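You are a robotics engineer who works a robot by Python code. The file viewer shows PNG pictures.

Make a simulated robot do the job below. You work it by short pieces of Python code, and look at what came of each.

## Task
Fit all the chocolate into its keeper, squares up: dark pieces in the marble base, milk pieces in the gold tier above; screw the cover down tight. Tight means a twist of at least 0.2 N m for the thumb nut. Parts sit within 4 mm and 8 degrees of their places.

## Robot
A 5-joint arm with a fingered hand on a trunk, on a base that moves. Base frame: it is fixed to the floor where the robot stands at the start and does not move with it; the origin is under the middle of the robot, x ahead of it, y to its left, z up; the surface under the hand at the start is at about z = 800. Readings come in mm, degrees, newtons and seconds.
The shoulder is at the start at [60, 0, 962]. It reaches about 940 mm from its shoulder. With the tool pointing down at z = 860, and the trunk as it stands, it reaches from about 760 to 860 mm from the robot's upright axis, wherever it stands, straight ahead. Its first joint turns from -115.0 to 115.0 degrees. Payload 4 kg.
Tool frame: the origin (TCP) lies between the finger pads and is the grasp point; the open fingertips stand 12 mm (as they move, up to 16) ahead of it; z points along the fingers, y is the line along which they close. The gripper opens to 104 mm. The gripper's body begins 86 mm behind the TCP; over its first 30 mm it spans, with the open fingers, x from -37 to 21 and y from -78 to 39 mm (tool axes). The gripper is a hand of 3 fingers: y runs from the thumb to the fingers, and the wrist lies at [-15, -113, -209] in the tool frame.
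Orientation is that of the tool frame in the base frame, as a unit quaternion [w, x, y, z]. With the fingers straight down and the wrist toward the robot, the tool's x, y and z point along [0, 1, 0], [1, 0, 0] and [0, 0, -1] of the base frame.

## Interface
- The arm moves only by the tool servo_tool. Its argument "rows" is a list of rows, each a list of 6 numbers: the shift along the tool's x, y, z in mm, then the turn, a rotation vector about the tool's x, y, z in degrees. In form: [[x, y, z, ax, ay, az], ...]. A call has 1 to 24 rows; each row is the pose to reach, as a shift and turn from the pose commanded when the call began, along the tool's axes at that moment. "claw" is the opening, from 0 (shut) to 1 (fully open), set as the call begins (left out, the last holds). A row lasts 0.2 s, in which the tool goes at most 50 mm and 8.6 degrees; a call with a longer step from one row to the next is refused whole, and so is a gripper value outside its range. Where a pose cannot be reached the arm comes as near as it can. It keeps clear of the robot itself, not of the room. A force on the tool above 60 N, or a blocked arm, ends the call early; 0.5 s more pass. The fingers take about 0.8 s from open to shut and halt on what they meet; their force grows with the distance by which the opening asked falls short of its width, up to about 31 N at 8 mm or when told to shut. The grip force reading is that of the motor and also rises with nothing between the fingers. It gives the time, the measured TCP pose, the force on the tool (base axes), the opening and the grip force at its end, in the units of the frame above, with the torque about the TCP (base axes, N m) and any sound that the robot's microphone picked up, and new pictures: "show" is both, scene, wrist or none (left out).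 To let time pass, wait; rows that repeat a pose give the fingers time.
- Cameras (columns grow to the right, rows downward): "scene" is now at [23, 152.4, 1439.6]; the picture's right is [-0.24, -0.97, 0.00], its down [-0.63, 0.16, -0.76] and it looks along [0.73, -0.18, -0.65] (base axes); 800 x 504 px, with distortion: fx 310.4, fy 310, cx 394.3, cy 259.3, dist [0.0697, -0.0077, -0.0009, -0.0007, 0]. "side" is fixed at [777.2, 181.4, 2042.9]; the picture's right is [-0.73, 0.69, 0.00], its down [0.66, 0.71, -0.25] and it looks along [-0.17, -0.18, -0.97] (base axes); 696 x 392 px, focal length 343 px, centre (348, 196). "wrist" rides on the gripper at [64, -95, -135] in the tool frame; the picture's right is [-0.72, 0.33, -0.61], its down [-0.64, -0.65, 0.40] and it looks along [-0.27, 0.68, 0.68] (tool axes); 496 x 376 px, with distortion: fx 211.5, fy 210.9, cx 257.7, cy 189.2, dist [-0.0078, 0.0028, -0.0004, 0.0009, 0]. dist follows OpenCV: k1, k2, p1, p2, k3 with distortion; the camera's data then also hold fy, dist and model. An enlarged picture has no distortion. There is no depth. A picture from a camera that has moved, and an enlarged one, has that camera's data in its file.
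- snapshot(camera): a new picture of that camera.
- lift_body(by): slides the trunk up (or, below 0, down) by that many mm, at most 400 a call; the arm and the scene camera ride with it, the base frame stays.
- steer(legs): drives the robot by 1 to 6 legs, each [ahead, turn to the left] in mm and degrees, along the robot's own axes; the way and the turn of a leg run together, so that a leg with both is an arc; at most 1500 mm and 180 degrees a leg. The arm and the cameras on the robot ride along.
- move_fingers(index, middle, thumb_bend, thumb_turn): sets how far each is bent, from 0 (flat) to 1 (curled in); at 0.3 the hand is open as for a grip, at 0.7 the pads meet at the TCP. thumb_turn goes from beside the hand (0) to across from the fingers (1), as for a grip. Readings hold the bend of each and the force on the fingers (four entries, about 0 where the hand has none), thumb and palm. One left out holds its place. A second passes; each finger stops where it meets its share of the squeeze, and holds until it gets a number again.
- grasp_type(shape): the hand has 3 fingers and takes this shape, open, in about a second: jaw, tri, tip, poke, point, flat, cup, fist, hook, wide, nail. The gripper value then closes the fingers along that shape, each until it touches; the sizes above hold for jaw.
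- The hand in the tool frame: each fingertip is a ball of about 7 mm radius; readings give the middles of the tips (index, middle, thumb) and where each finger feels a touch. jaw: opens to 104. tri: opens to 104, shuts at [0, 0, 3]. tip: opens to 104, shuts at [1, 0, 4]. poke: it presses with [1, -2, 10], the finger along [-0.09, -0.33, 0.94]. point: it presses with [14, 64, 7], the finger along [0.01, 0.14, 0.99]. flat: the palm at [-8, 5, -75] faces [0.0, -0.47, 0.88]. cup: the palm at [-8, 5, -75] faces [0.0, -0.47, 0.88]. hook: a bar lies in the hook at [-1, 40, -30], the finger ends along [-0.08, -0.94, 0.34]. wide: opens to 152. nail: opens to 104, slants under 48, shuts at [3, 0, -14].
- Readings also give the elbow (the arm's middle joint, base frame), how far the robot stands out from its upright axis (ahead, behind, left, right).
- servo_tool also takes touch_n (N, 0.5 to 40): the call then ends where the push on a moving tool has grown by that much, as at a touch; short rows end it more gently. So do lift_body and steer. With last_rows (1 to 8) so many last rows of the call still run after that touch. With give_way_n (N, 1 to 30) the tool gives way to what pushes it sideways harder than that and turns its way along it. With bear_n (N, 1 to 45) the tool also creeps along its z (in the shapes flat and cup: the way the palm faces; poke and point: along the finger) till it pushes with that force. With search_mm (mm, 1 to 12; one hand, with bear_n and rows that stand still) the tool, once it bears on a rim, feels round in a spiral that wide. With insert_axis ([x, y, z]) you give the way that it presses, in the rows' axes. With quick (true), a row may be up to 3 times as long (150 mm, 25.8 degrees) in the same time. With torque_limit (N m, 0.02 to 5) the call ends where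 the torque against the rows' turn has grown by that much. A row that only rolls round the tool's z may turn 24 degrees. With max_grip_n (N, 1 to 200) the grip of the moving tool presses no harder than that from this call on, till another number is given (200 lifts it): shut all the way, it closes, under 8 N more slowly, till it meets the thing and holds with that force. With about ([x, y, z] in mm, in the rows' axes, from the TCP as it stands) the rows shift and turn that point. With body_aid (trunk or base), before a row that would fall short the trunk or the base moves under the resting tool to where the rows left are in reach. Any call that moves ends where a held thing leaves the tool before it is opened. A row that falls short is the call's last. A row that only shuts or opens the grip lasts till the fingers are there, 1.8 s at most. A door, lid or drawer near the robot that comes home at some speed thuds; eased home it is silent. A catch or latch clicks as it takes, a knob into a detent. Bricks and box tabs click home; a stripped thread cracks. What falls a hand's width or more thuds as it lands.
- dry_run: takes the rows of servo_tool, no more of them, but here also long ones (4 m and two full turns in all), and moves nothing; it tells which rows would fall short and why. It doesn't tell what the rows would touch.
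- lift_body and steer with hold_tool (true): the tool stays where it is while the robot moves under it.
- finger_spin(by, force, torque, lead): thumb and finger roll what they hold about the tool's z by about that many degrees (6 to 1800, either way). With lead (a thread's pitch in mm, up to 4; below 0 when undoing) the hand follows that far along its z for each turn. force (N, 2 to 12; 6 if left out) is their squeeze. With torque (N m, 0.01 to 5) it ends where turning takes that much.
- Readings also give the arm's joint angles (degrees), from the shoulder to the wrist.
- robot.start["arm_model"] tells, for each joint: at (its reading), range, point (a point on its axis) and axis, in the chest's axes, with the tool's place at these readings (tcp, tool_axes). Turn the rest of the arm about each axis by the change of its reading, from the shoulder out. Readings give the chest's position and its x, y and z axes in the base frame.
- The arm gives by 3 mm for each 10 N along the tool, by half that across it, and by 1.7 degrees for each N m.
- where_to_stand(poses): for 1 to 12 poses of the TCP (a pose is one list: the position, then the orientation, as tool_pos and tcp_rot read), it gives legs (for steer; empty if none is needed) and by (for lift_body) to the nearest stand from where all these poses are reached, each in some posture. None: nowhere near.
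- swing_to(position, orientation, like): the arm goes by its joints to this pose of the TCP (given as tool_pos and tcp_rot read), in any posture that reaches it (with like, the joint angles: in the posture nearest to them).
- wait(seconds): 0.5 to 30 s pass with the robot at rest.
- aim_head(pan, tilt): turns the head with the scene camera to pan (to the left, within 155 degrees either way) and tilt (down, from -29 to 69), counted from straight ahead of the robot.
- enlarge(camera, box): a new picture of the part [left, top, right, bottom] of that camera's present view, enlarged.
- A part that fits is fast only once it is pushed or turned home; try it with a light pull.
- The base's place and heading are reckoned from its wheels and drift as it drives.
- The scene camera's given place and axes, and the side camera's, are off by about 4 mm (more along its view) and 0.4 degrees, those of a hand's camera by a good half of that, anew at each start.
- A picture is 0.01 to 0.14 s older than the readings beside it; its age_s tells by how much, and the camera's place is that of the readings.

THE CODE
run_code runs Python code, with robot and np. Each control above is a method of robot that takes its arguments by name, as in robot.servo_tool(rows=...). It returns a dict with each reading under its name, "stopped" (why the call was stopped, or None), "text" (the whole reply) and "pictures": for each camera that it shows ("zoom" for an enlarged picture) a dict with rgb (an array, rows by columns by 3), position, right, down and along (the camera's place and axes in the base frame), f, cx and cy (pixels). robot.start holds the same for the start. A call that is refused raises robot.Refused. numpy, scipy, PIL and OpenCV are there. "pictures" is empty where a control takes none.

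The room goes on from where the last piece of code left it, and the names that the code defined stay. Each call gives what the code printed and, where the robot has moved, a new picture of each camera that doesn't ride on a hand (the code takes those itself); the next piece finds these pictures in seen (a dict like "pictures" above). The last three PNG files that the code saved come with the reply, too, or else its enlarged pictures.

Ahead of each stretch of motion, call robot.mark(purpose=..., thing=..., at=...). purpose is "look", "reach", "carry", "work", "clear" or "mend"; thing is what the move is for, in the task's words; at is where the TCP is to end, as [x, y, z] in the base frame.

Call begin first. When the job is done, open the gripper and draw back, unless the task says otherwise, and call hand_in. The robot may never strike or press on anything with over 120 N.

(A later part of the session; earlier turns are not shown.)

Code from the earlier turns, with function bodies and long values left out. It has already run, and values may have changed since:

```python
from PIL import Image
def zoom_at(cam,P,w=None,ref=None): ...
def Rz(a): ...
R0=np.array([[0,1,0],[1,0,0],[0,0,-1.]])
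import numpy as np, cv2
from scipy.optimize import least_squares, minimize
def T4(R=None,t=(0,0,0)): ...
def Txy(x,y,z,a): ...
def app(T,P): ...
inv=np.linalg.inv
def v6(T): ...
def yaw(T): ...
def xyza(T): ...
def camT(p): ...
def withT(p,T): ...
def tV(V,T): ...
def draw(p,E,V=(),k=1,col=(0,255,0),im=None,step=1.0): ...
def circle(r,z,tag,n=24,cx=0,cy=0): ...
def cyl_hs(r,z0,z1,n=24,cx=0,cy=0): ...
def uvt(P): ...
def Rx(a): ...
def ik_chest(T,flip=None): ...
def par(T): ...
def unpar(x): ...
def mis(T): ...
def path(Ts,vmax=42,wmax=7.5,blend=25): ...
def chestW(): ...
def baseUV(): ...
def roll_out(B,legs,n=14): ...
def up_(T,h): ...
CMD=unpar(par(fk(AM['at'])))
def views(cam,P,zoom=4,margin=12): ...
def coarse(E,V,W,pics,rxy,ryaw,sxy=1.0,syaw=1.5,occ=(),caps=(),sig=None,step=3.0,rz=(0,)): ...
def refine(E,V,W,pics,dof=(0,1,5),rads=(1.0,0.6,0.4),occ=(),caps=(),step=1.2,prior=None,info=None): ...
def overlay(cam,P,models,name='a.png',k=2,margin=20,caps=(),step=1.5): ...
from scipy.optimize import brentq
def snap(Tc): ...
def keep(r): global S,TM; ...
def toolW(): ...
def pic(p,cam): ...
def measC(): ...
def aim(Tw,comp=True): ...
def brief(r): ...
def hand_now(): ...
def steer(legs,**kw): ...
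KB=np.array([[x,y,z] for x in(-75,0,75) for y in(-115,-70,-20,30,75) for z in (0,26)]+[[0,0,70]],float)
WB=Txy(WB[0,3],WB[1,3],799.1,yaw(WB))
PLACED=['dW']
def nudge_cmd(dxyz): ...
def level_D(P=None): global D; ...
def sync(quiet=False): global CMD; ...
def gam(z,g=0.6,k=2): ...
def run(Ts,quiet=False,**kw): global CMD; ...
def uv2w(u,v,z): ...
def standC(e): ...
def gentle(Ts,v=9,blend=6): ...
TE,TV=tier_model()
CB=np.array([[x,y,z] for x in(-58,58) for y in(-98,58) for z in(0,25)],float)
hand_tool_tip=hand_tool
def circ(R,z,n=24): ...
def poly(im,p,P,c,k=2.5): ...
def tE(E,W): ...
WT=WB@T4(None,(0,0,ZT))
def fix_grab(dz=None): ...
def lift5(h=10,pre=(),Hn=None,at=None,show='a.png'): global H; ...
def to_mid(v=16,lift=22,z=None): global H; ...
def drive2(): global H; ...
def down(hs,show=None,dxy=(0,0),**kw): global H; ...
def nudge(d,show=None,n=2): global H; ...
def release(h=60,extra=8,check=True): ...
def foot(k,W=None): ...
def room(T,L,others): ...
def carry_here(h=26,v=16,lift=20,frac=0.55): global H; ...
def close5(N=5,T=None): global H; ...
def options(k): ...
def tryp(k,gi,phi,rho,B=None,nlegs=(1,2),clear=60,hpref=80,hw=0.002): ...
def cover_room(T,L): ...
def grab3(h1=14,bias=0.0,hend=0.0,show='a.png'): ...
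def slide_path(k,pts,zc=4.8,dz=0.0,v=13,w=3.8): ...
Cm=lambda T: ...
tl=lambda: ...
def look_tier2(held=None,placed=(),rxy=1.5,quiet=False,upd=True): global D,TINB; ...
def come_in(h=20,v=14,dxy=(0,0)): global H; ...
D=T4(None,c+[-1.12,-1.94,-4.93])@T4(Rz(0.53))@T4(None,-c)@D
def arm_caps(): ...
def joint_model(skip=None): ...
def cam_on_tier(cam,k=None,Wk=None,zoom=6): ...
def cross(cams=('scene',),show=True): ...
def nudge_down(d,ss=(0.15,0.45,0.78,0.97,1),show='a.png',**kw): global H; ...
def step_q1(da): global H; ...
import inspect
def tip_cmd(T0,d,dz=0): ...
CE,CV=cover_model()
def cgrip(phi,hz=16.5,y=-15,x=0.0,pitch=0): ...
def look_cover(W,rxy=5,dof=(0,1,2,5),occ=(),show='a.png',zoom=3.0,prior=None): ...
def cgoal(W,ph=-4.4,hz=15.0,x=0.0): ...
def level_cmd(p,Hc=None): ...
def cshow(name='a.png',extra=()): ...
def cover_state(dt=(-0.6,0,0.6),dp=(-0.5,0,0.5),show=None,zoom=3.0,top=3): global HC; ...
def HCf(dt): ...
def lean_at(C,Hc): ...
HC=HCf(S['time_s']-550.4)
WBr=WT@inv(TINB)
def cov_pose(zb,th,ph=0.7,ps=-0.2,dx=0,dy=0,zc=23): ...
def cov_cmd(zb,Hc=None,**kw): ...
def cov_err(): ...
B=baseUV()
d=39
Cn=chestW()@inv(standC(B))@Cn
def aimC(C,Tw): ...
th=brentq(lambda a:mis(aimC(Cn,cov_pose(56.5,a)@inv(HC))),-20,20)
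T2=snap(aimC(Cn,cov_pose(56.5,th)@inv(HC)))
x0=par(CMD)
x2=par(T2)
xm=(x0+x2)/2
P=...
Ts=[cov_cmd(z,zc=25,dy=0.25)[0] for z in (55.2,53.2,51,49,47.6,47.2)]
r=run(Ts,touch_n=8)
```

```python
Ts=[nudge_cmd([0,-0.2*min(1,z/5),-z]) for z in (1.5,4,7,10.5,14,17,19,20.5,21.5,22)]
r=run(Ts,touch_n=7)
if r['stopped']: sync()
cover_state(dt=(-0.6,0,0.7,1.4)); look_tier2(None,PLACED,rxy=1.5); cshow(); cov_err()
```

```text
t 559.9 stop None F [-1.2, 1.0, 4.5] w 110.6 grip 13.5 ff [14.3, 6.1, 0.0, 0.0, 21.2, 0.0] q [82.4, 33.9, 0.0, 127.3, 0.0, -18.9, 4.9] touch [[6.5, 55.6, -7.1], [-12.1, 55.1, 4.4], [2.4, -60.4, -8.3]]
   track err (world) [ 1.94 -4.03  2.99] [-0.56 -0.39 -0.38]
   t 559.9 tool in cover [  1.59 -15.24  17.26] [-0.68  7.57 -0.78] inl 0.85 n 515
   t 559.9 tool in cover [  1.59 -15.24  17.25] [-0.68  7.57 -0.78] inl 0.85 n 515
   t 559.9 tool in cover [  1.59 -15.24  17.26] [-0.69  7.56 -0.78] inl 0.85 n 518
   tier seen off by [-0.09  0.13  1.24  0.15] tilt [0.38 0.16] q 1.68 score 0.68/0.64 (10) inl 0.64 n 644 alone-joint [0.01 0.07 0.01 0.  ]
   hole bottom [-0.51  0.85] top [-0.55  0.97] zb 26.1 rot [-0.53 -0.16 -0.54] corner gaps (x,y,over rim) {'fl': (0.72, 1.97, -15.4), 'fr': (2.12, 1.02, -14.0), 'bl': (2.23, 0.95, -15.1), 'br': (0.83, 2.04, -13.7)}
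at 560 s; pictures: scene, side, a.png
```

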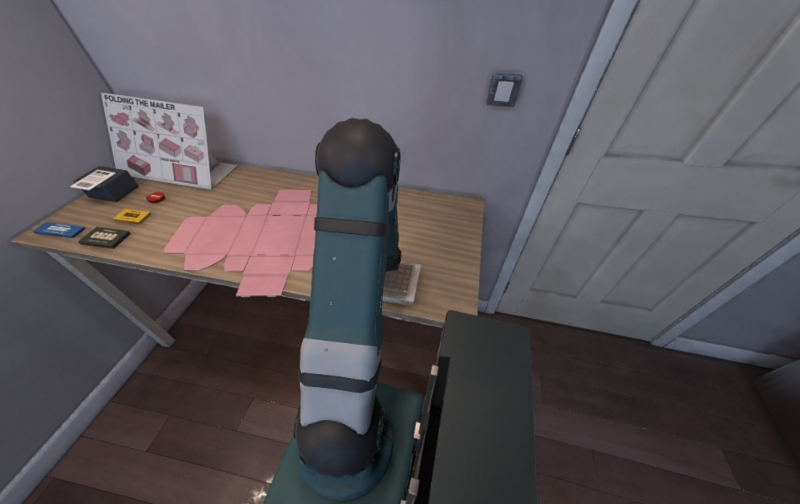

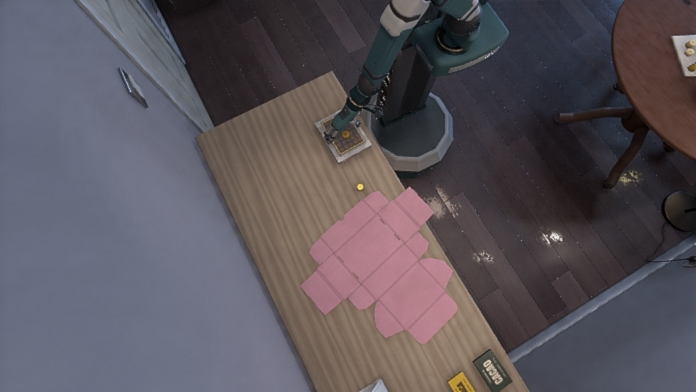

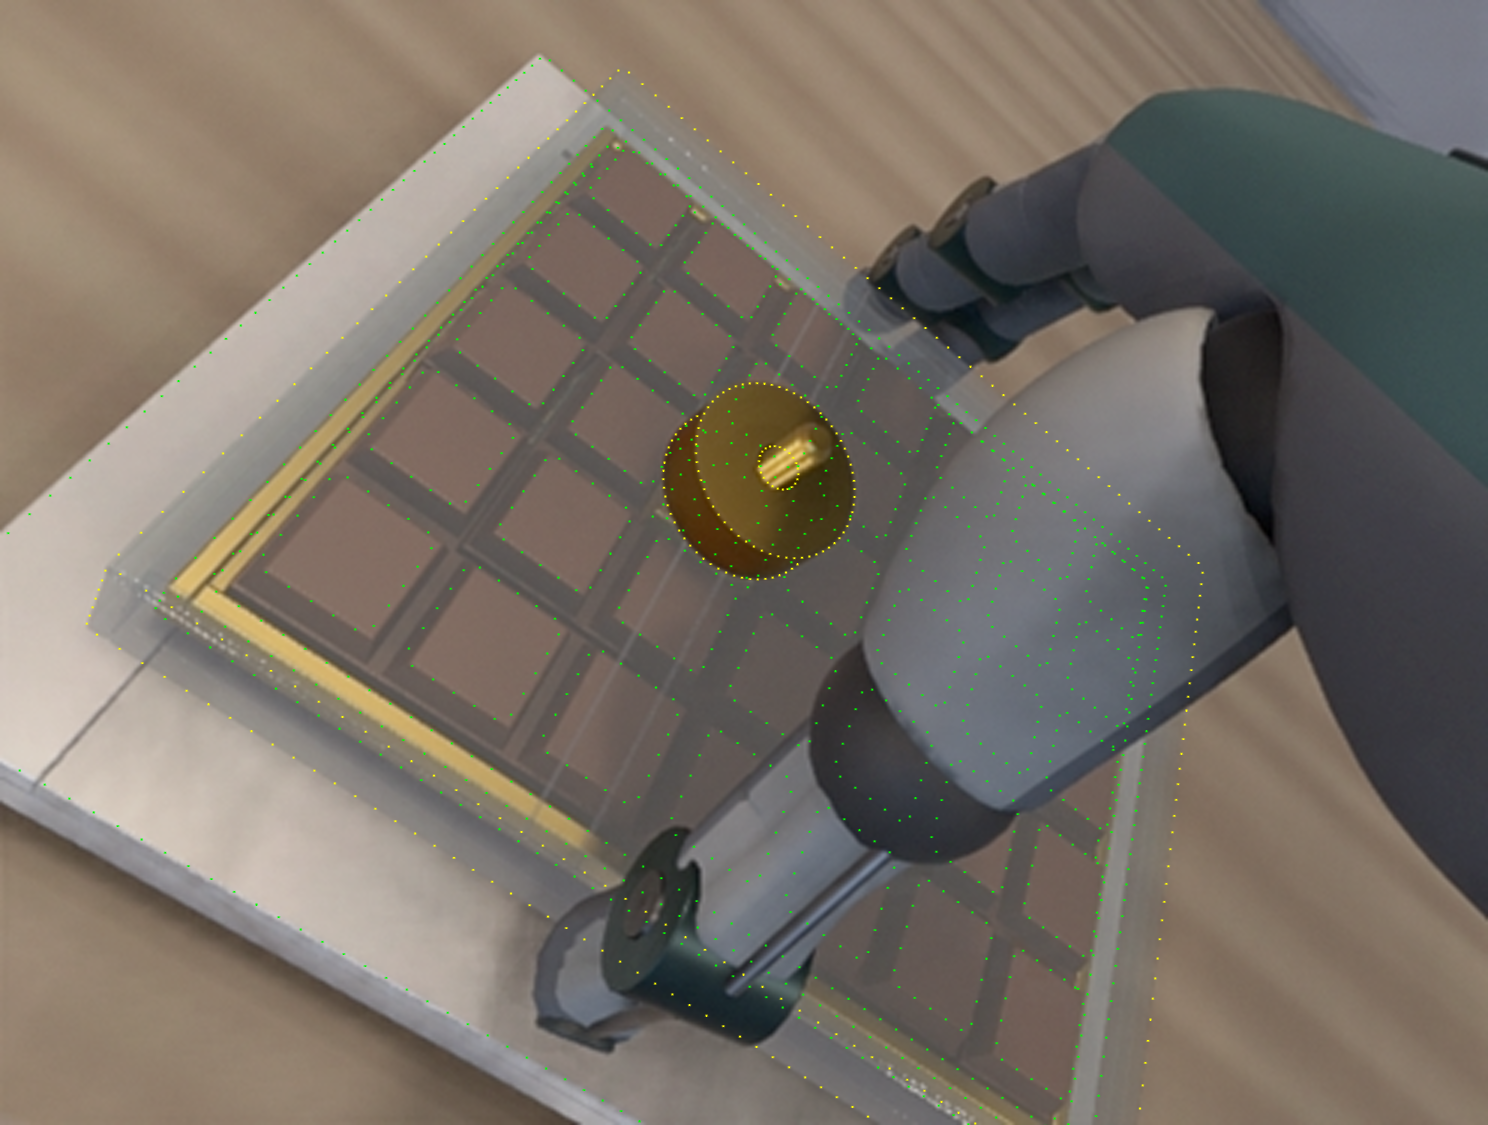

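```python
WCs=toolW()@HC; PN=uv2w(496,87,799.5)
robot.mark(purpose='clear',thing='cover',at=[float(a) for a in (inv(D)@up_(toolW(),55))[:3,3]])
T1=snap(up_(CMD,2.5)); r=run([CMD,CMD,T1]+path([T1,snap(up_(CMD,56))],vmax=25),claw=0.88); assert not r['stopped']
Wc4=look_cover(WCs,2,(0,1,2,3,4,5),show='a.png'); look_tier2(None,PLACED,rxy=2); Wc4=look_cover(WCs,3,(0,1,2,3,4,5),show=None); print('cover in base',v6(inv(WBr)@Wc4))
P=app(WBr,[0,0,65]); Image.fromarray(gam(zoom_at('wrist',app(inv(D),P),70),0.7)).save('b.png')
Image.fromarray(gam(zoom_at('wrist',app(inv(D),PN+[0,0,8]),50),0.7)).save('c.png')
```

```text
t 563.3 stop None F [-0.4, 0.1, 0.6] w 135.1 grip 0.1 ff [0.0, 0.0, 0.0, 0.0, 0.1, 0.0] q [82.4, 24.9, 0.0, 128.0, 0.0, -10.1, 4.8] touch None
   track err (world) [ 0.15 -2.35  1.43] [ 0.12 -0.46 -0.33]
   cover [ 407.88 -214.88  823.64  -13.31] inl 0.83 n 662 med 0.03
   tier seen off by [-1.69  1.56 -0.48 -0.22] tilt [0.28 0.34] q 1.82 score 0.65/0.63 (10) inl 0.66 n 794 alone-joint [-0.14  0.14  0.47 -0.09]
Traceback (most recent call last):
  File "code319", line 4, in <module>
    Wc4=look_cover(WCs,2,(0,1,2,3,4,5),show='a.png'); look_tier2(None,PLACED,rxy=2); Wc4=look_cover(WCs,3,(0,1,2,3,4,5),show=None); print('cover in base',v6(inv(WBr)@Wc4))
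                                                      ~~~~~~~~~~^^^^^^^^^^^^^^^^^^^
  File "code248", line 21, in look_tier2
    assert max(sc,s1)>0.68,(sc,s1)
           ^^^^^^^^^^^^^^^
AssertionError: (np.float64(0.6522522680534423), np.float64(0.634258327276475))
at 563 s; pictures: scene, side, a.png
```

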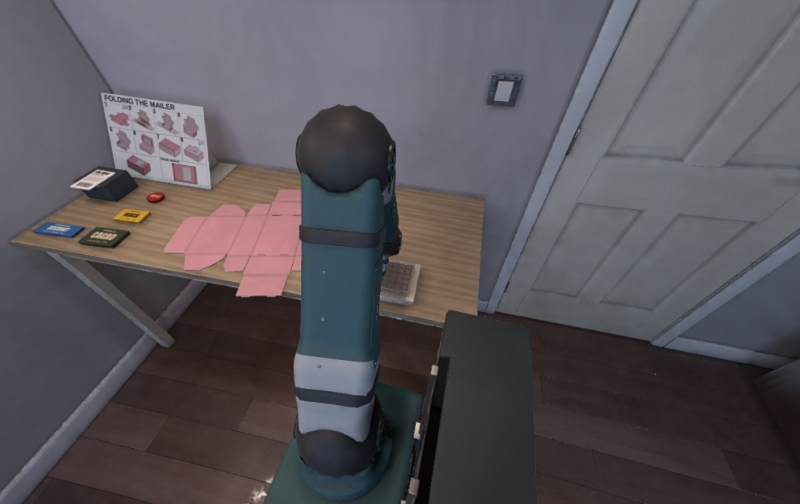

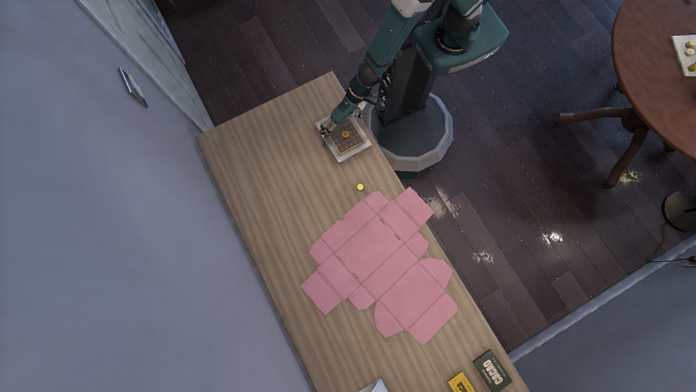

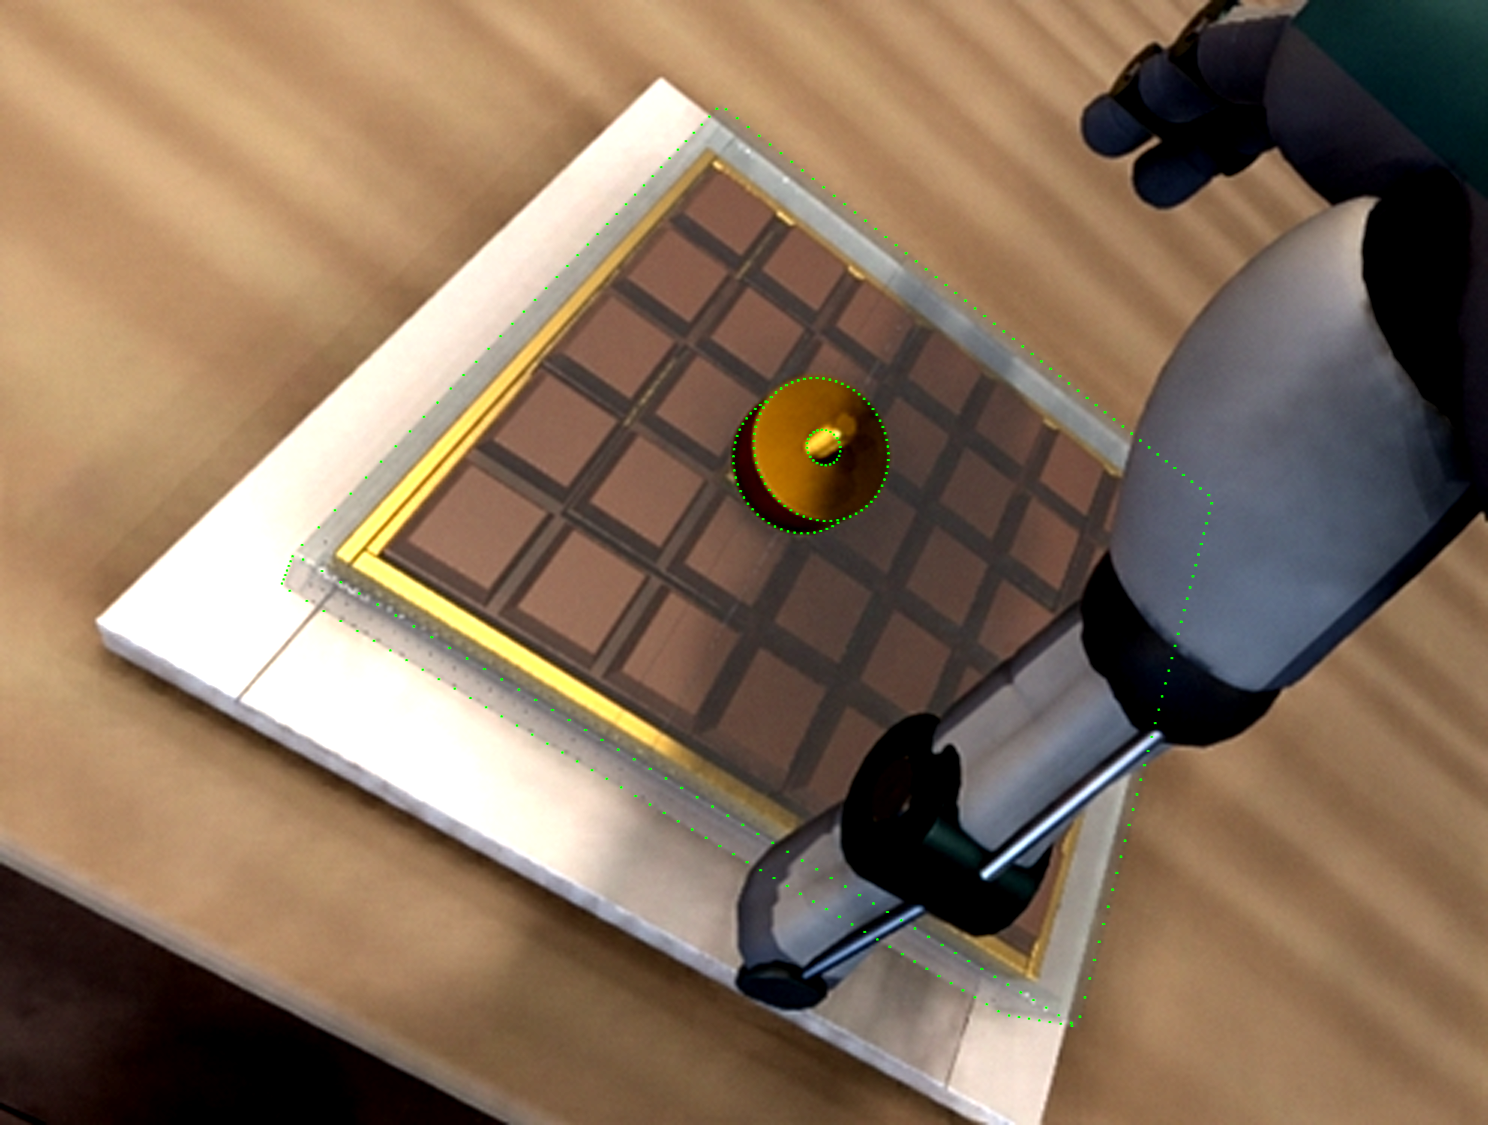

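```python
def look_keeper(rxy=3,occ=(),upd=True):
    global D
    level_D(); p0,ps=views('wrist',app(WB,KB),4.0); E,V=joint_model(None); occ=list(occ)+tV([cyl_hs(14.5,20,62,16)],WBr); caps=hand_now(); inf={}
    W,q=coarse(E,V,WT,ps,rxy,1,0.7 if rxy<4 else 1.0,1.0,occ,caps,rz=(-3,-1.5,0,1.5,3))
    W=refine(E,V,W,ps,(0,1,2,5),(1.0,.6,.4),occ,caps,step=1.6); W=refine(E,V,W,ps,(0,1,2,3,4,5),(.5,.3),occ,caps,step=1.6,prior=(9,9,9,.15,.15,3),info=inf)
    print('   keeper seen off by',xyza(W)-xyza(WT),'tilt',v6(inv(WT)@W)[3:5],'q %.2f inl %.2f n %d'%(q,inf['inl'],inf['n']))
    if upd: D=WT@inv(W)@D
look_keeper(); look_keeper(1)
Wc4=look_cover(WCs,3,(0,1,2,3,4,5),show=None); print('cover in base',v6(inv(WBr)@Wc4))
P=app(WBr,[0,0,65]); z=pic(zoom_at('wrist',app(inv(D),P),60),'wrist'); im=gam(z,0.7,2.5).copy()
for zz in (60,65,68,71): poly(im,z,app(WBr,circ(3,zz)),(0,255,0))
Image.fromarray(im).save('a.png')
Image.fromarray(gam(zoom_at('wrist',app(inv(D),PN+[0,0,8]),50),0.7)).save('b.png')
Image.fromarray(gam(zoom_at('scene',app(inv(D),PN+[0,0,8]),25),0.7,1.5)).save('c.png')
```

```text
keeper seen off by [-1.72  1.61 -0.51 -0.28] tilt [0.19 0.47] q 1.86 inl 0.66 n 1783
   keeper seen off by [ 0.23 -0.18  0.02  0.  ] tilt [0.19 0.49] q 1.52 inl 0.67 n 1783
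   cover [ 409.69 -216.66  824.14  -13.03] inl 0.83 n 670 med 0.03
cover in base [-0.26 -0.08 25.24  0.17 -0.52 -0.15]
at 563 s; pictures: a.png, b.png, c.png
```

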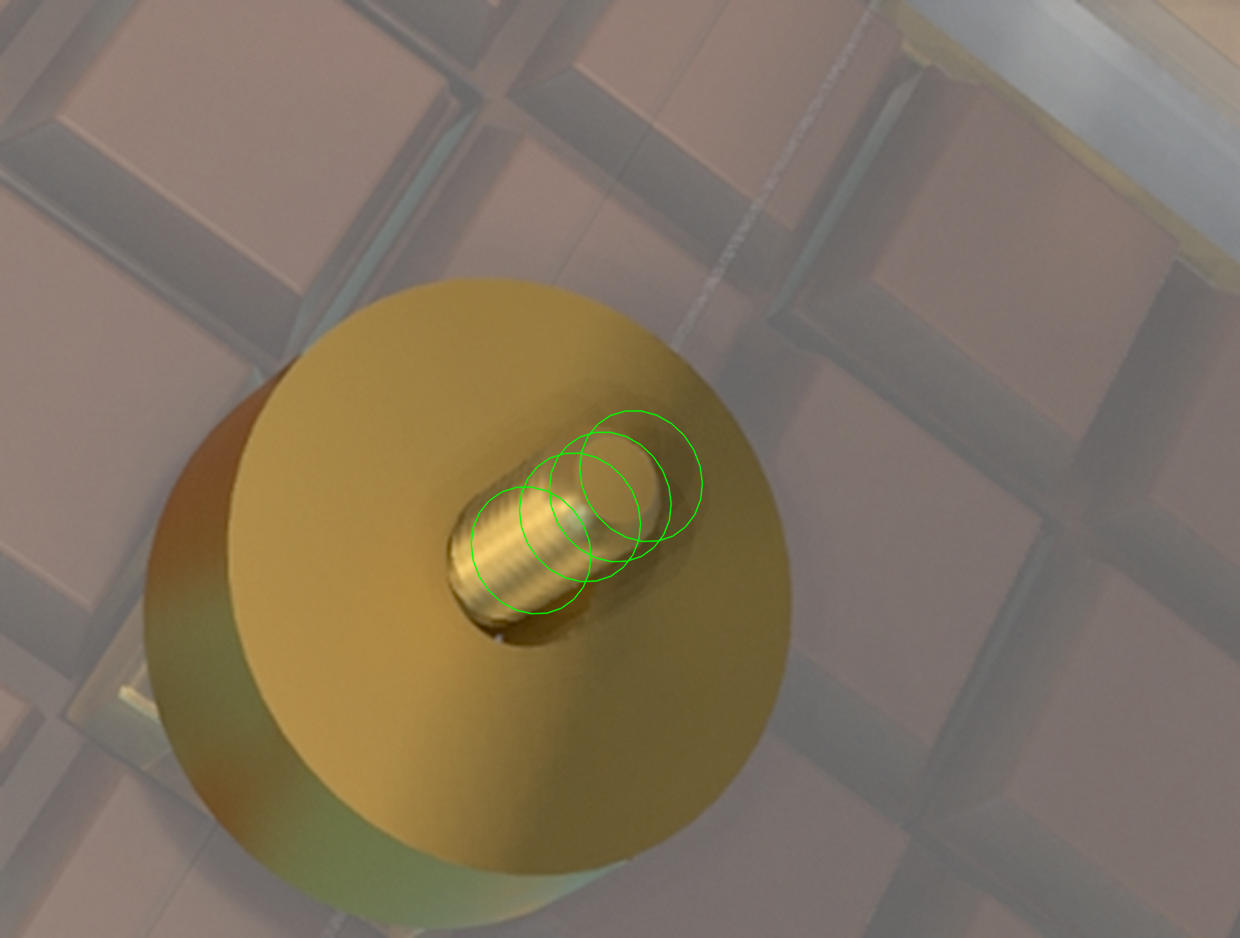

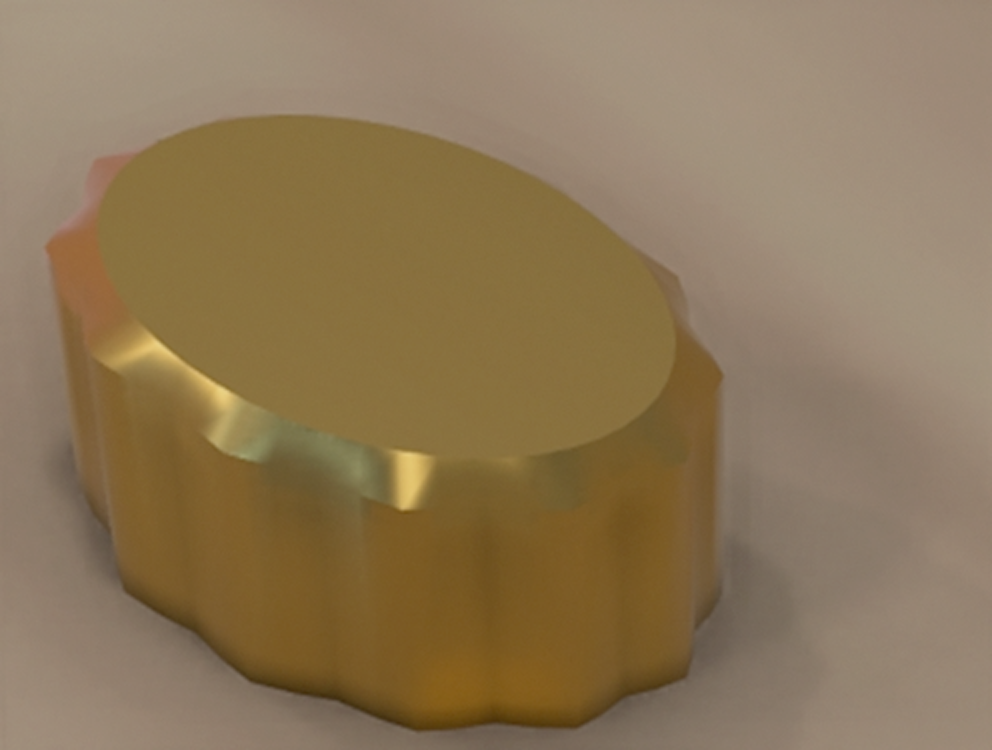

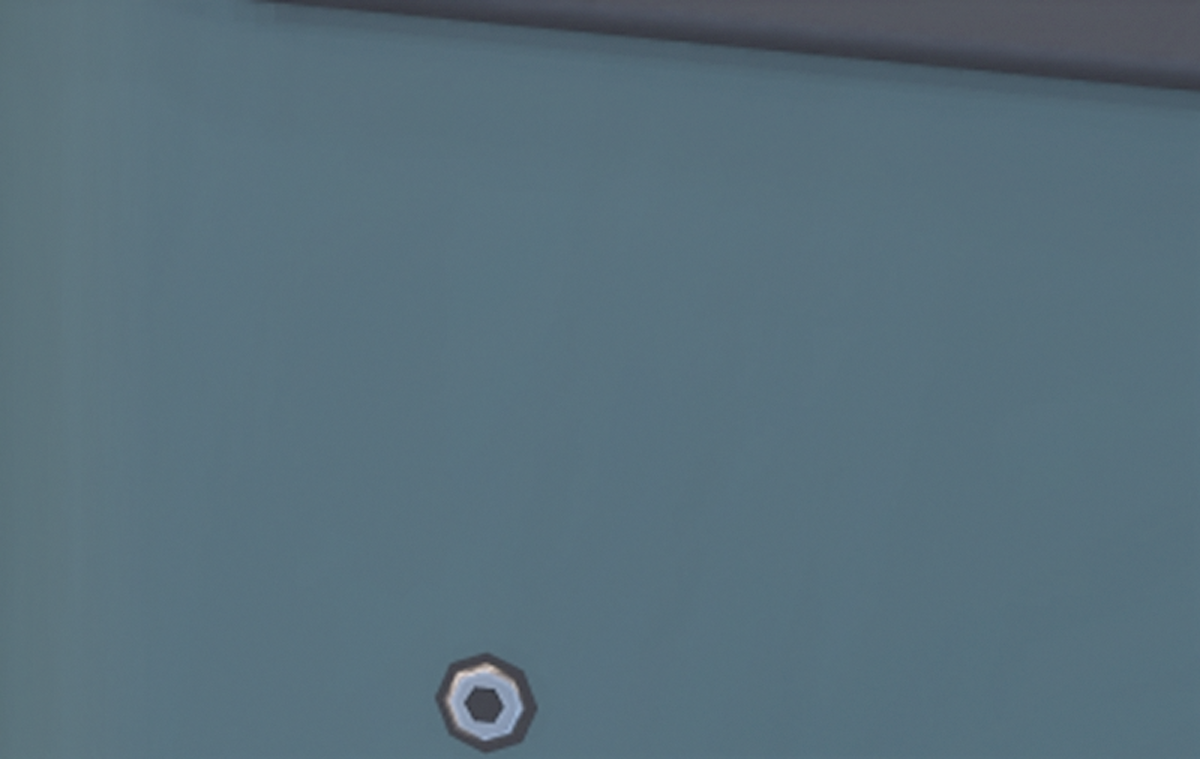

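```python
zN=pic(zoom_at('wrist',app(inv(D),PN+[0,0,8]),50),'wrist'); ZTAB=WBr[2,3]
def ray(p,uv): 
    d=np.array(p['right'])*(uv[0]-p['cx'])/p['f']+np.array(p['down'])*(uv[1]-p['cy'])/p['f']+np.array(p['along']); return np.array(p['position']),d
def hit(p,uv,z): o,d=ray(p,uv); return o+d*(z-o[2])/d[2]
px=lambda L:(np.array(L,float)+0.5)/2-0.5
bot=px([(124,588),(248,679),(420,730),(580,725),(688,676),(722,592)]); val=px([(196,631),(341,700),(497,722),(624,690)])
upr=px([(45,247),(93,357),(226,456),(405,510),(575,503),(723,376),(679,277),(96,159)])
top=px([(98,215),(130,161),(225,120),(300,115),(440,141),(560,196),(640,262),(676,345),(640,420),(510,457),(390,446),(260,404),(150,325),(108,262)])
Pb=np.array([hit(zN,q,ZTAB) for q in bot]); Pv=np.array([hit(zN,q,ZTAB) for q in val])
def f(x):
    c=x[:2]; R1,R2,hu,h,Rt=x[2:]
    return np.r_[np.linalg.norm(Pb[:,:2]-c,axis=1)-R1,np.linalg.norm(Pv[:,:2]-c,axis=1)-R2,[np.linalg.norm(hit(zN,q,ZTAB+hu)[:2]-c)-R1 for q in upr],[np.linalg.norm(hit(zN,q,ZTAB+h)[:2]-c)-Rt for q in top]]
s=least_squares(f,np.r_[PN[:2],13.5,12.5,16,18,12]); print(s.x,np.abs(s.fun).max(),uvt(s.x[:2]))
ang=np.degrees(np.arctan2(Pb[:,1]-s.x[1],Pb[:,0]-s.x[0])); print(ang,np.diff(ang))
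NUT=s.x.copy()
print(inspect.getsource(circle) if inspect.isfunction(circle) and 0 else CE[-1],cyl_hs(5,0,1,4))
```

```text
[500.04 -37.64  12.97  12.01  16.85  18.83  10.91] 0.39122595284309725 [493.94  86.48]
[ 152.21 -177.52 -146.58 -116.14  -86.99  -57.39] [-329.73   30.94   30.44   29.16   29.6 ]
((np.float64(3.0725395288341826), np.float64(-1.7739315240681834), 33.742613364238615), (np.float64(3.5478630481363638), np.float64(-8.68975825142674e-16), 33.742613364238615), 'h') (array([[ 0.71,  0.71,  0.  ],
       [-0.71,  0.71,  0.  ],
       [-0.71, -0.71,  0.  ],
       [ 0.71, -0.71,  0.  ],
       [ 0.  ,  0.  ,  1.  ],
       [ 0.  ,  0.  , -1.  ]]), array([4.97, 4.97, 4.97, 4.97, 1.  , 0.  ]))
at 563 s; pictures: 4060_zoom.png
```

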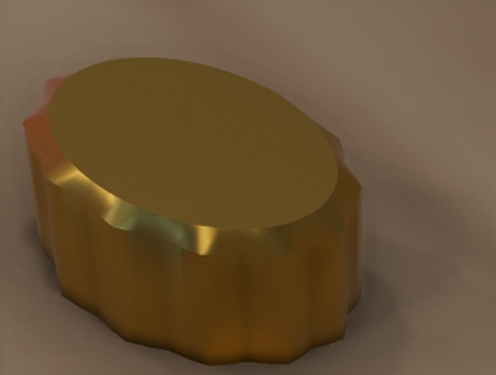

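```python
def nut_model(R1=13.0,R2=12.0,hu=16.9,h=18.9,Rt=10.95):
    a=np.radians(np.arange(25)*15); R=np.where(np.arange(25)%2==0,R1,R2); E=[]
    for z,t in((0,'bot'),(hu,'up')):
        P=np.c_[R*np.cos(a),R*np.sin(a),np.full(25,z)]; E+=[(tuple(P[i]),tuple(P[i+1]),t) for i in range(24)]
    E+=[((R1*np.cos(b),R1*np.sin(b),0),(R1*np.cos(b),R1*np.sin(b),hu),'v') for b in a[:-1:2]]
    E+=circle(Rt,h,'top',32)
    return E,[cyl_hs(R2-0.1,0,hu,24),cyl_hs(Rt-0.1,hu,h,24)]
NE,NV=nut_model(); NB=np.array([[x,y,z] for x in(-13,13) for y in(-13,13) for z in(0,19)],float)
WN=Txy(NUT[0],NUT[1],ZTAB,2.9)
def upright(p,ax=0.0):
    F=lambda a:T4(Rz(a)@R0@Rx(ax),p); a=brentq(lambda a:mis(aim(F(a))),-70,70); return F(a),a
HZN=14.3
def nut_goal(W): 
    T,a=upright(app(W,[0,0,HZN])); return T@T4(None,(-0.2,0.6,0))
Tg=nut_goal(WN); print(par(aim(Tg)),ik_chest(snap(aim(Tg)))[0],upright(Tg[:3,3])[1])
robot.mark(purpose='reach',thing='thumb nut',at=[float(a) for a in (inv(D)@Tg)[:3,3]])
r=keep(robot.grasp_type(shape='tip')); brief(r); hand_tool=hand_tool_tip
T2=snap(aim(up_(Tg,34))); x0=par(CMD); x2=par(T2); xm=x0+(x2-x0)*0.55; xm[2]=x0[2]-2
r=run(path([CMD,unpar(xm),T2],vmax=38,blend=40),claw=40/103.5); assert not r['stopped']
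def look_nut(W,rxy=4,dof=(0,1,2,5),occ=(),show='a.png',ryaw=4,prior=None,rz=(0,)):
    p0,ps=views('wrist',app(W,NB),6,14); caps=hand_now(); inf={}; E=[e for e in NE if e[2]!='v']
    if rxy: W,q=coarse(E,NV,W,ps,rxy,ryaw,0.5,2.0,occ,caps,step=1.2,rz=rz)
    W=refine(NE,NV,W,ps,dof,(.8,.5,.3,.3),occ,caps,step=0.6,info=inf,prior=prior); print('   nut',xyza(W),'inl %.2f n %d'%(inf['inl'],inf['n']))
    if show: overlay('wrist',app(W,NB),[(tE(NE,W),tV(NV,W),(0,255,0))],show,k=2,margin=22,step=1.0)
    return W
level_D(toolW()[:3,3]); WN=look_nut(WN,6)
```

```text
[ 595.88  -60.02 -297.64  143.07    1.23] [ 61.55  47.47   0.   103.08   0.    -7.5    1.23] 11.45259395640916
  t 564.2 stop None F [-0.6, -0.2, -0.2] w 104.0 grip 0.0 ff [0.0, 0.0, 0.0, 0.1, 0.1, 0.0] q [82.4, 24.9, 0.0, 128.0, 0.0, -10.1, 4.8] touch None
  t 566.3 stop None F [-0.6, 0.1, -0.1] w 38.8 grip 0.0 ff [0.1, 0.1, 0.0, 0.1, 0.0, 0.0] q [61.7, 42.8, 0.0, 104.9, 0.0, -4.5, 0.7] touch None
   track err (world) [-0.07 -1.32 -0.44] [ 0.17 -0.25 -0.27]
   nut [499.91 -36.85 799.31   2.37] inl 0.63 n 378
at 566 s; pictures: scene, side, a.png
```

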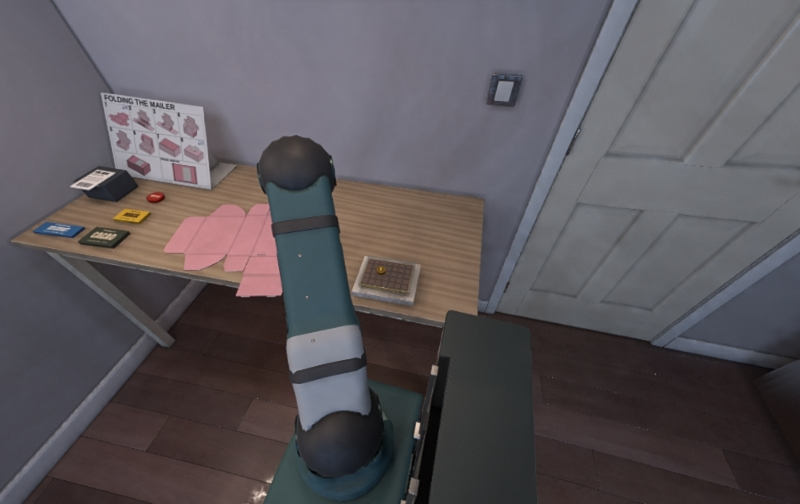

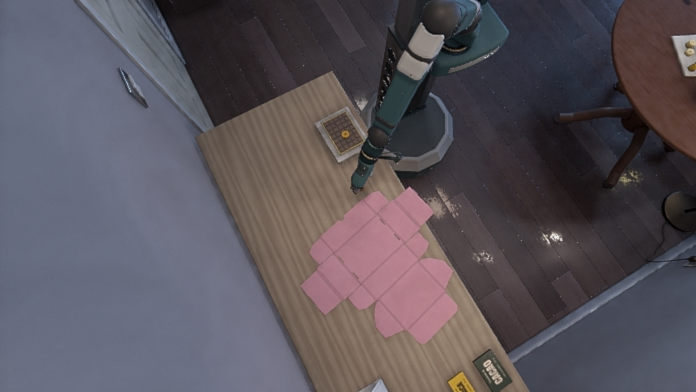

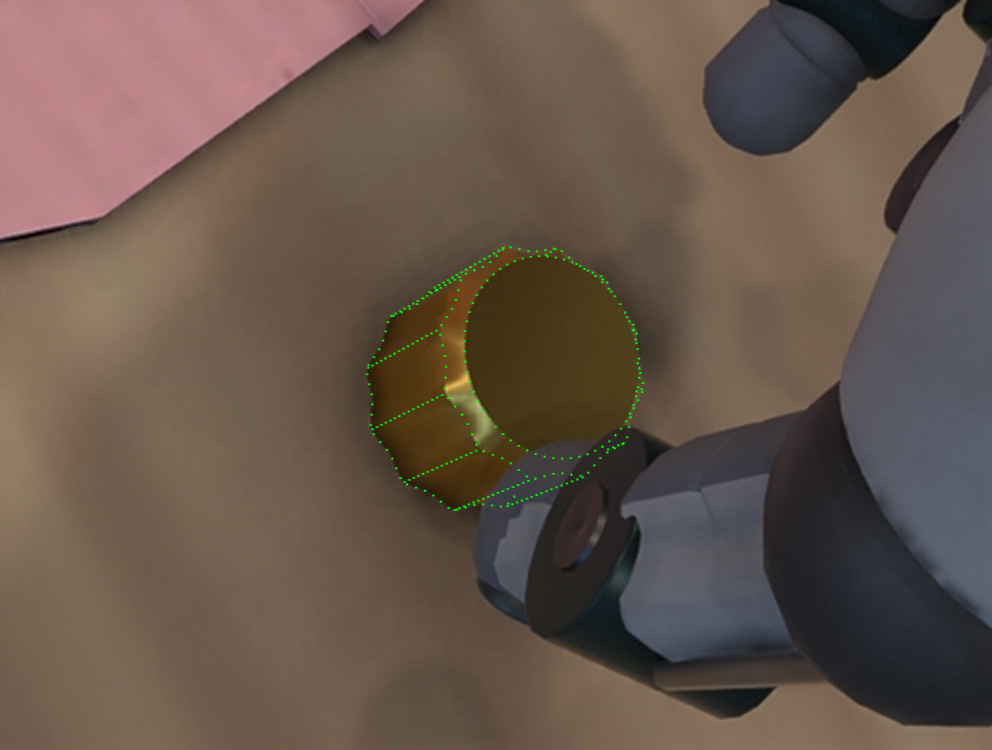

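```python
def nut_goal(W): 
    T,a=upright(app(W,[0,0,HZN])); return T@T4(None,(-0.3,-0.65,0))
Tg=nut_goal(WN)
r=run(path([CMD,snap(aim(up_(Tg,18))),snap(aim(up_(Tg,0.3)))],vmax=14,blend=6)); assert not r['stopped']
WN=look_nut(WN,2.5,rz=(-1.5,0,1.5)); print('nut in tool',(inv(toolW())@WN)[:3,3],S['fingertips'])
```

```text
t 567.4 stop None F [0.2, 0.4, 0.0] w 38.8 grip 0.0 ff [0.0, 0.0, 0.0, 0.0, 0.1, 0.0] q [61.7, 46.9, 0.0, 104.3, 0.0, -8.2, 0.0] touch None
   track err (world) [ 0.44 -0.37 -1.86] [ 0.2  -0.16 -0.13]
   nut [500.67 -35.65 797.54   2.79] inl 0.68 n 426
nut in tool [ 0.47  0.94 14.97] [[0.3, 26.7, 3.9], [-8.6, -4.7, -46.4], [0.0, -27.9, 2.6]]
at 567 s; pictures: scene, side, a.png
```

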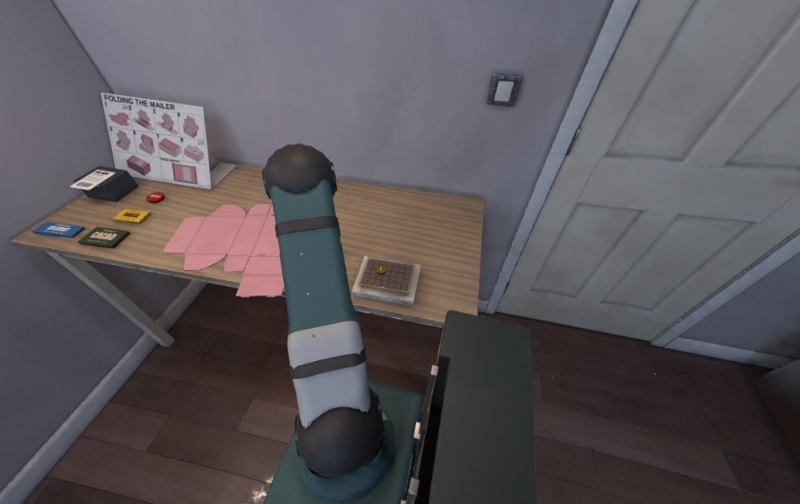

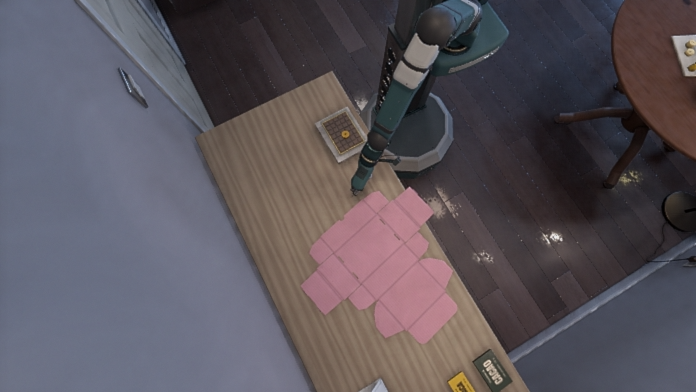

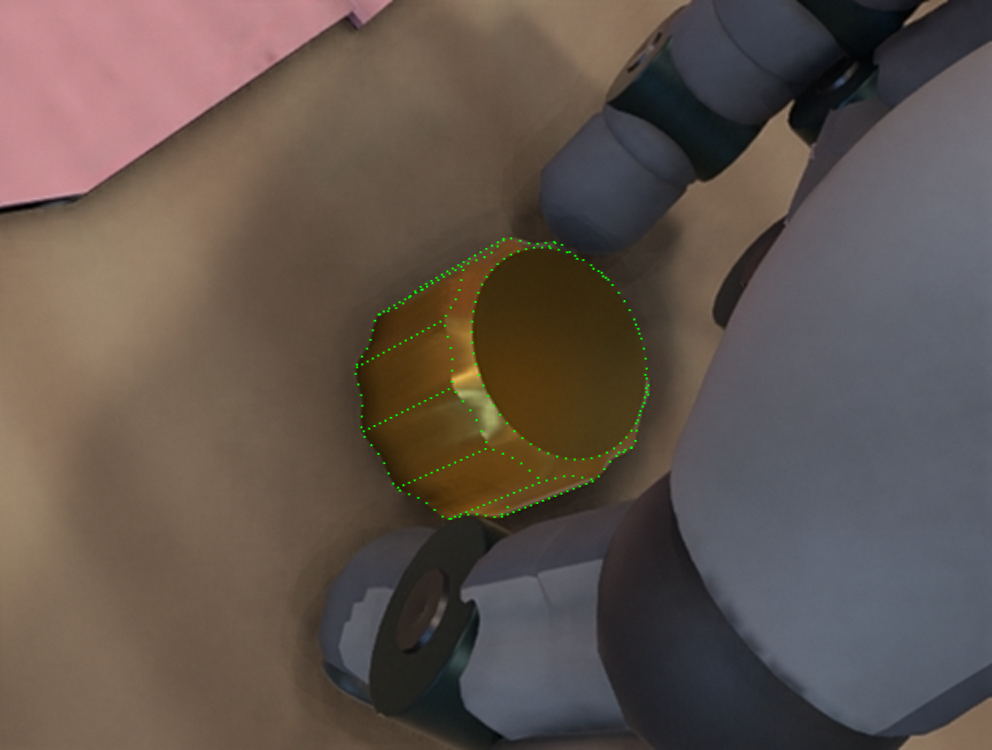

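```python
T=snap(up_(CMD,-0.5)); r=run([T,T,T],claw=0.0,max_grip_n=8); assert not r['stopped']
f=S['finger forces']
if min(f[0],f[4])<3.5: r=run([T,T])
WN=look_nut(WN,2.5,show=None); HN=inv(toolW())@WN; print('nut in tool',HN[:3,3],S['fingertips'])
f=S['finger forces']; assert min(f[0],f[4])>3.5
robot.mark(purpose='carry',thing='thumb nut',at=[float(a) for a in app(inv(D)@WBr,[0,0,80])])
r=run(gentle([CMD,snap(up_(CMD,13))],7)); assert not r['stopped']
W=look_nut(toolW()@HN,1.5,(0,1,2,3,4,5),prior=(9,9,9,2,2,9)); HN=inv(toolW())@W; print('nut in tool',HN[:3,3],'axis',HN[:3,2],W[:3,2])
```

```text
t 569.1 stop None F [0.17, 0.27, -0.3] w 22.4 grip 8.3 ff [6.8, 0.1, 0.0, 0.1, 6.8, 0.0] q [61.7, 46.9, 0.0, 104.4, 0.0, -8.4, 0.0] touch [[-2.0, 13.3, 3.1], None, [1.0, -9.3, 2.1]]
   track err (world) [ 0.22 -0.59 -1.73] [ 0.13 -0.17 -0.12]
   nut [501.25 -35.47 797.83  -0.8 ] inl 0.58 n 295
nut in tool [ 0.66  1.89 14.32] [[-0.6, 18.7, 3.8], [-7.4, -4.5, -52.7], [0.1, -16.2, 2.9]]
  t 570.1 stop None F [0.4, 0.5, -0.4] w 21.0 grip 8.2 ff [6.5, 0.0, 0.1, 0.0, 6.5, 0.1] q [61.7, 45.2, 0.0, 105.0, 0.0, -7.2, 0.0] touch [[-1.0, 14.3, 3.1], None, [1.4, -10.5, 1.0]]
   track err (world) [-1.56 -1.17 -1.28] [ 0.2  -0.25 -0.15]
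   nut [499.39 -36.53 810.67  -0.04] inl 0.71 n 292
nut in tool [ 0.24  1.71 14.94] axis [ 0.01  0.02 -1.  ] [0.02 0.01 1.  ]
at 570 s; pictures: scene, side, a.png
```

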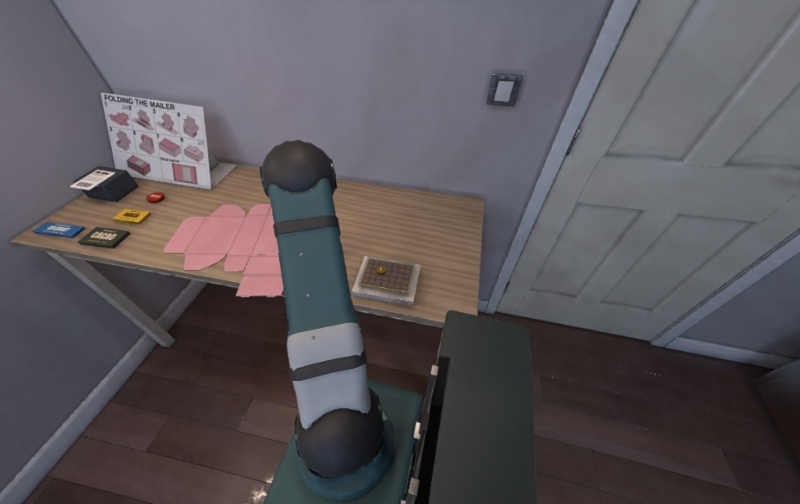

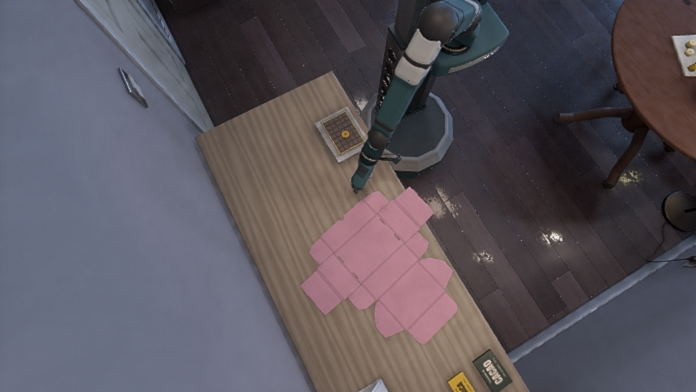

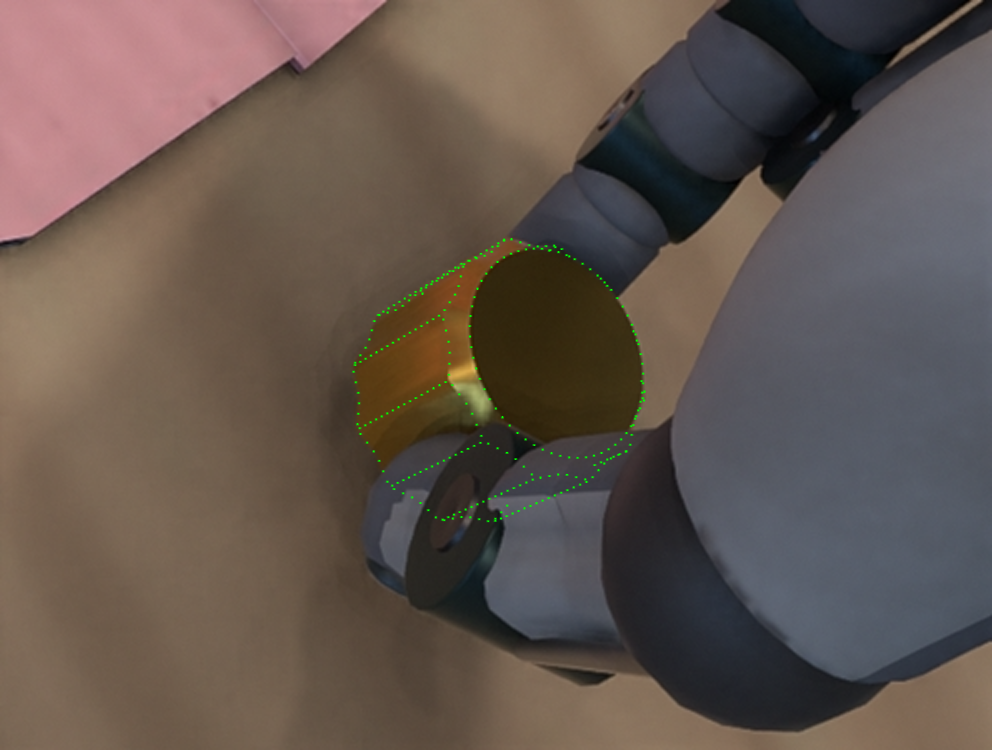

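```python
def nut_cmd(zb,dx=0,dy=0):
    p=app(WBr,[dx,dy,zb]); F=lambda a:Txy(p[0],p[1],p[2],a)@inv(HN); a0=yaw(toolW()@HN); a=brentq(lambda a:mis(aim(F(a))),a0-50,a0+50); return snap(aim(F(a)))
def nut_state(show='a.png',rxy=1.5,ryaw=4):
    global HN
    W=look_nut(toolW()@HN,rxy,(0,1,2,3,4,5),prior=(9,9,9,2,2,9),show=None,ryaw=ryaw); HN=inv(toolW())@W
    look_keeper(rxy=3,occ=tV(NV,W)); Wb=inv(WBr)@toolW()@HN
    print('   nut in tool',HN[:3,3],'in base',Wb[:3,3],'axis deg',np.degrees(Wb[:2,2]),'yaw %.1f'%yaw(Wb))
    if show:
        z=pic(zoom_at('wrist',app(inv(D)@WBr,[0,0,72]),100),'wrist'); im=gam(z,0.7,2.5).copy(); Wn=toolW()@HN
        draw(z,tE(NE,Wn),tV(NV,Wn),2.5,(0,255,0),im,1.2); draw(z,tE([e for e in CE if e[2] in('kt','kb')],Wc4),tV(CV,Wc4)+tV(NV,Wn),2.5,(255,255,0),im,1.5); Image.fromarray(im).save(show)
    return Wb
T2=nut_cmd(78); x0=par(CMD); x2=par(T2); x1=x0+(x2-x0)*0.08; x1[2]=x0[2]+30; xm=x0+(x2-x0)*0.55; xm[2]=x2[2]+6
Ts=gentle([CMD,unpar(x1),unpar(xm),T2],24,blend=40)
for T in Ts:
    p=(inv(WBr)@toolW()@inv(CMD)@T@HN)[:3,3]
    if p[1]<100: assert p[2]>70,p
r=run(Ts); assert not r['stopped']
Wb=nut_state()
```

```text
t 572.9 stop None F [0.5, -1.0, -0.8] w 23.2 grip 8.5 ff [7.1, 0.1, 0.0, 0.0, 6.9, 0.0] q [80.5, 25.3, 0.0, 128.6, 0.0, -12.2, 0.4] touch [[0.2, 13.8, 2.9], None, [-0.2, -11.1, 1.9]]
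   track err (world) [ 0.83 -2.4   0.05] [ 0.16 -0.47 -0.22]
   nut [ 411.41 -218.26  878.95  -18.09] inl 0.79 n 289
   keeper seen off by [ 0.54 -0.22 -1.12  0.05] tilt [0.23 0.52] q 1.67 inl 0.61 n 2119
   nut in tool [-0.16  0.75 14.13] in base [ 0.74 -0.97 81.19] axis deg [-0.31  0.6 ] yaw -5.3
at 573 s; pictures: scene, side, a.png
```

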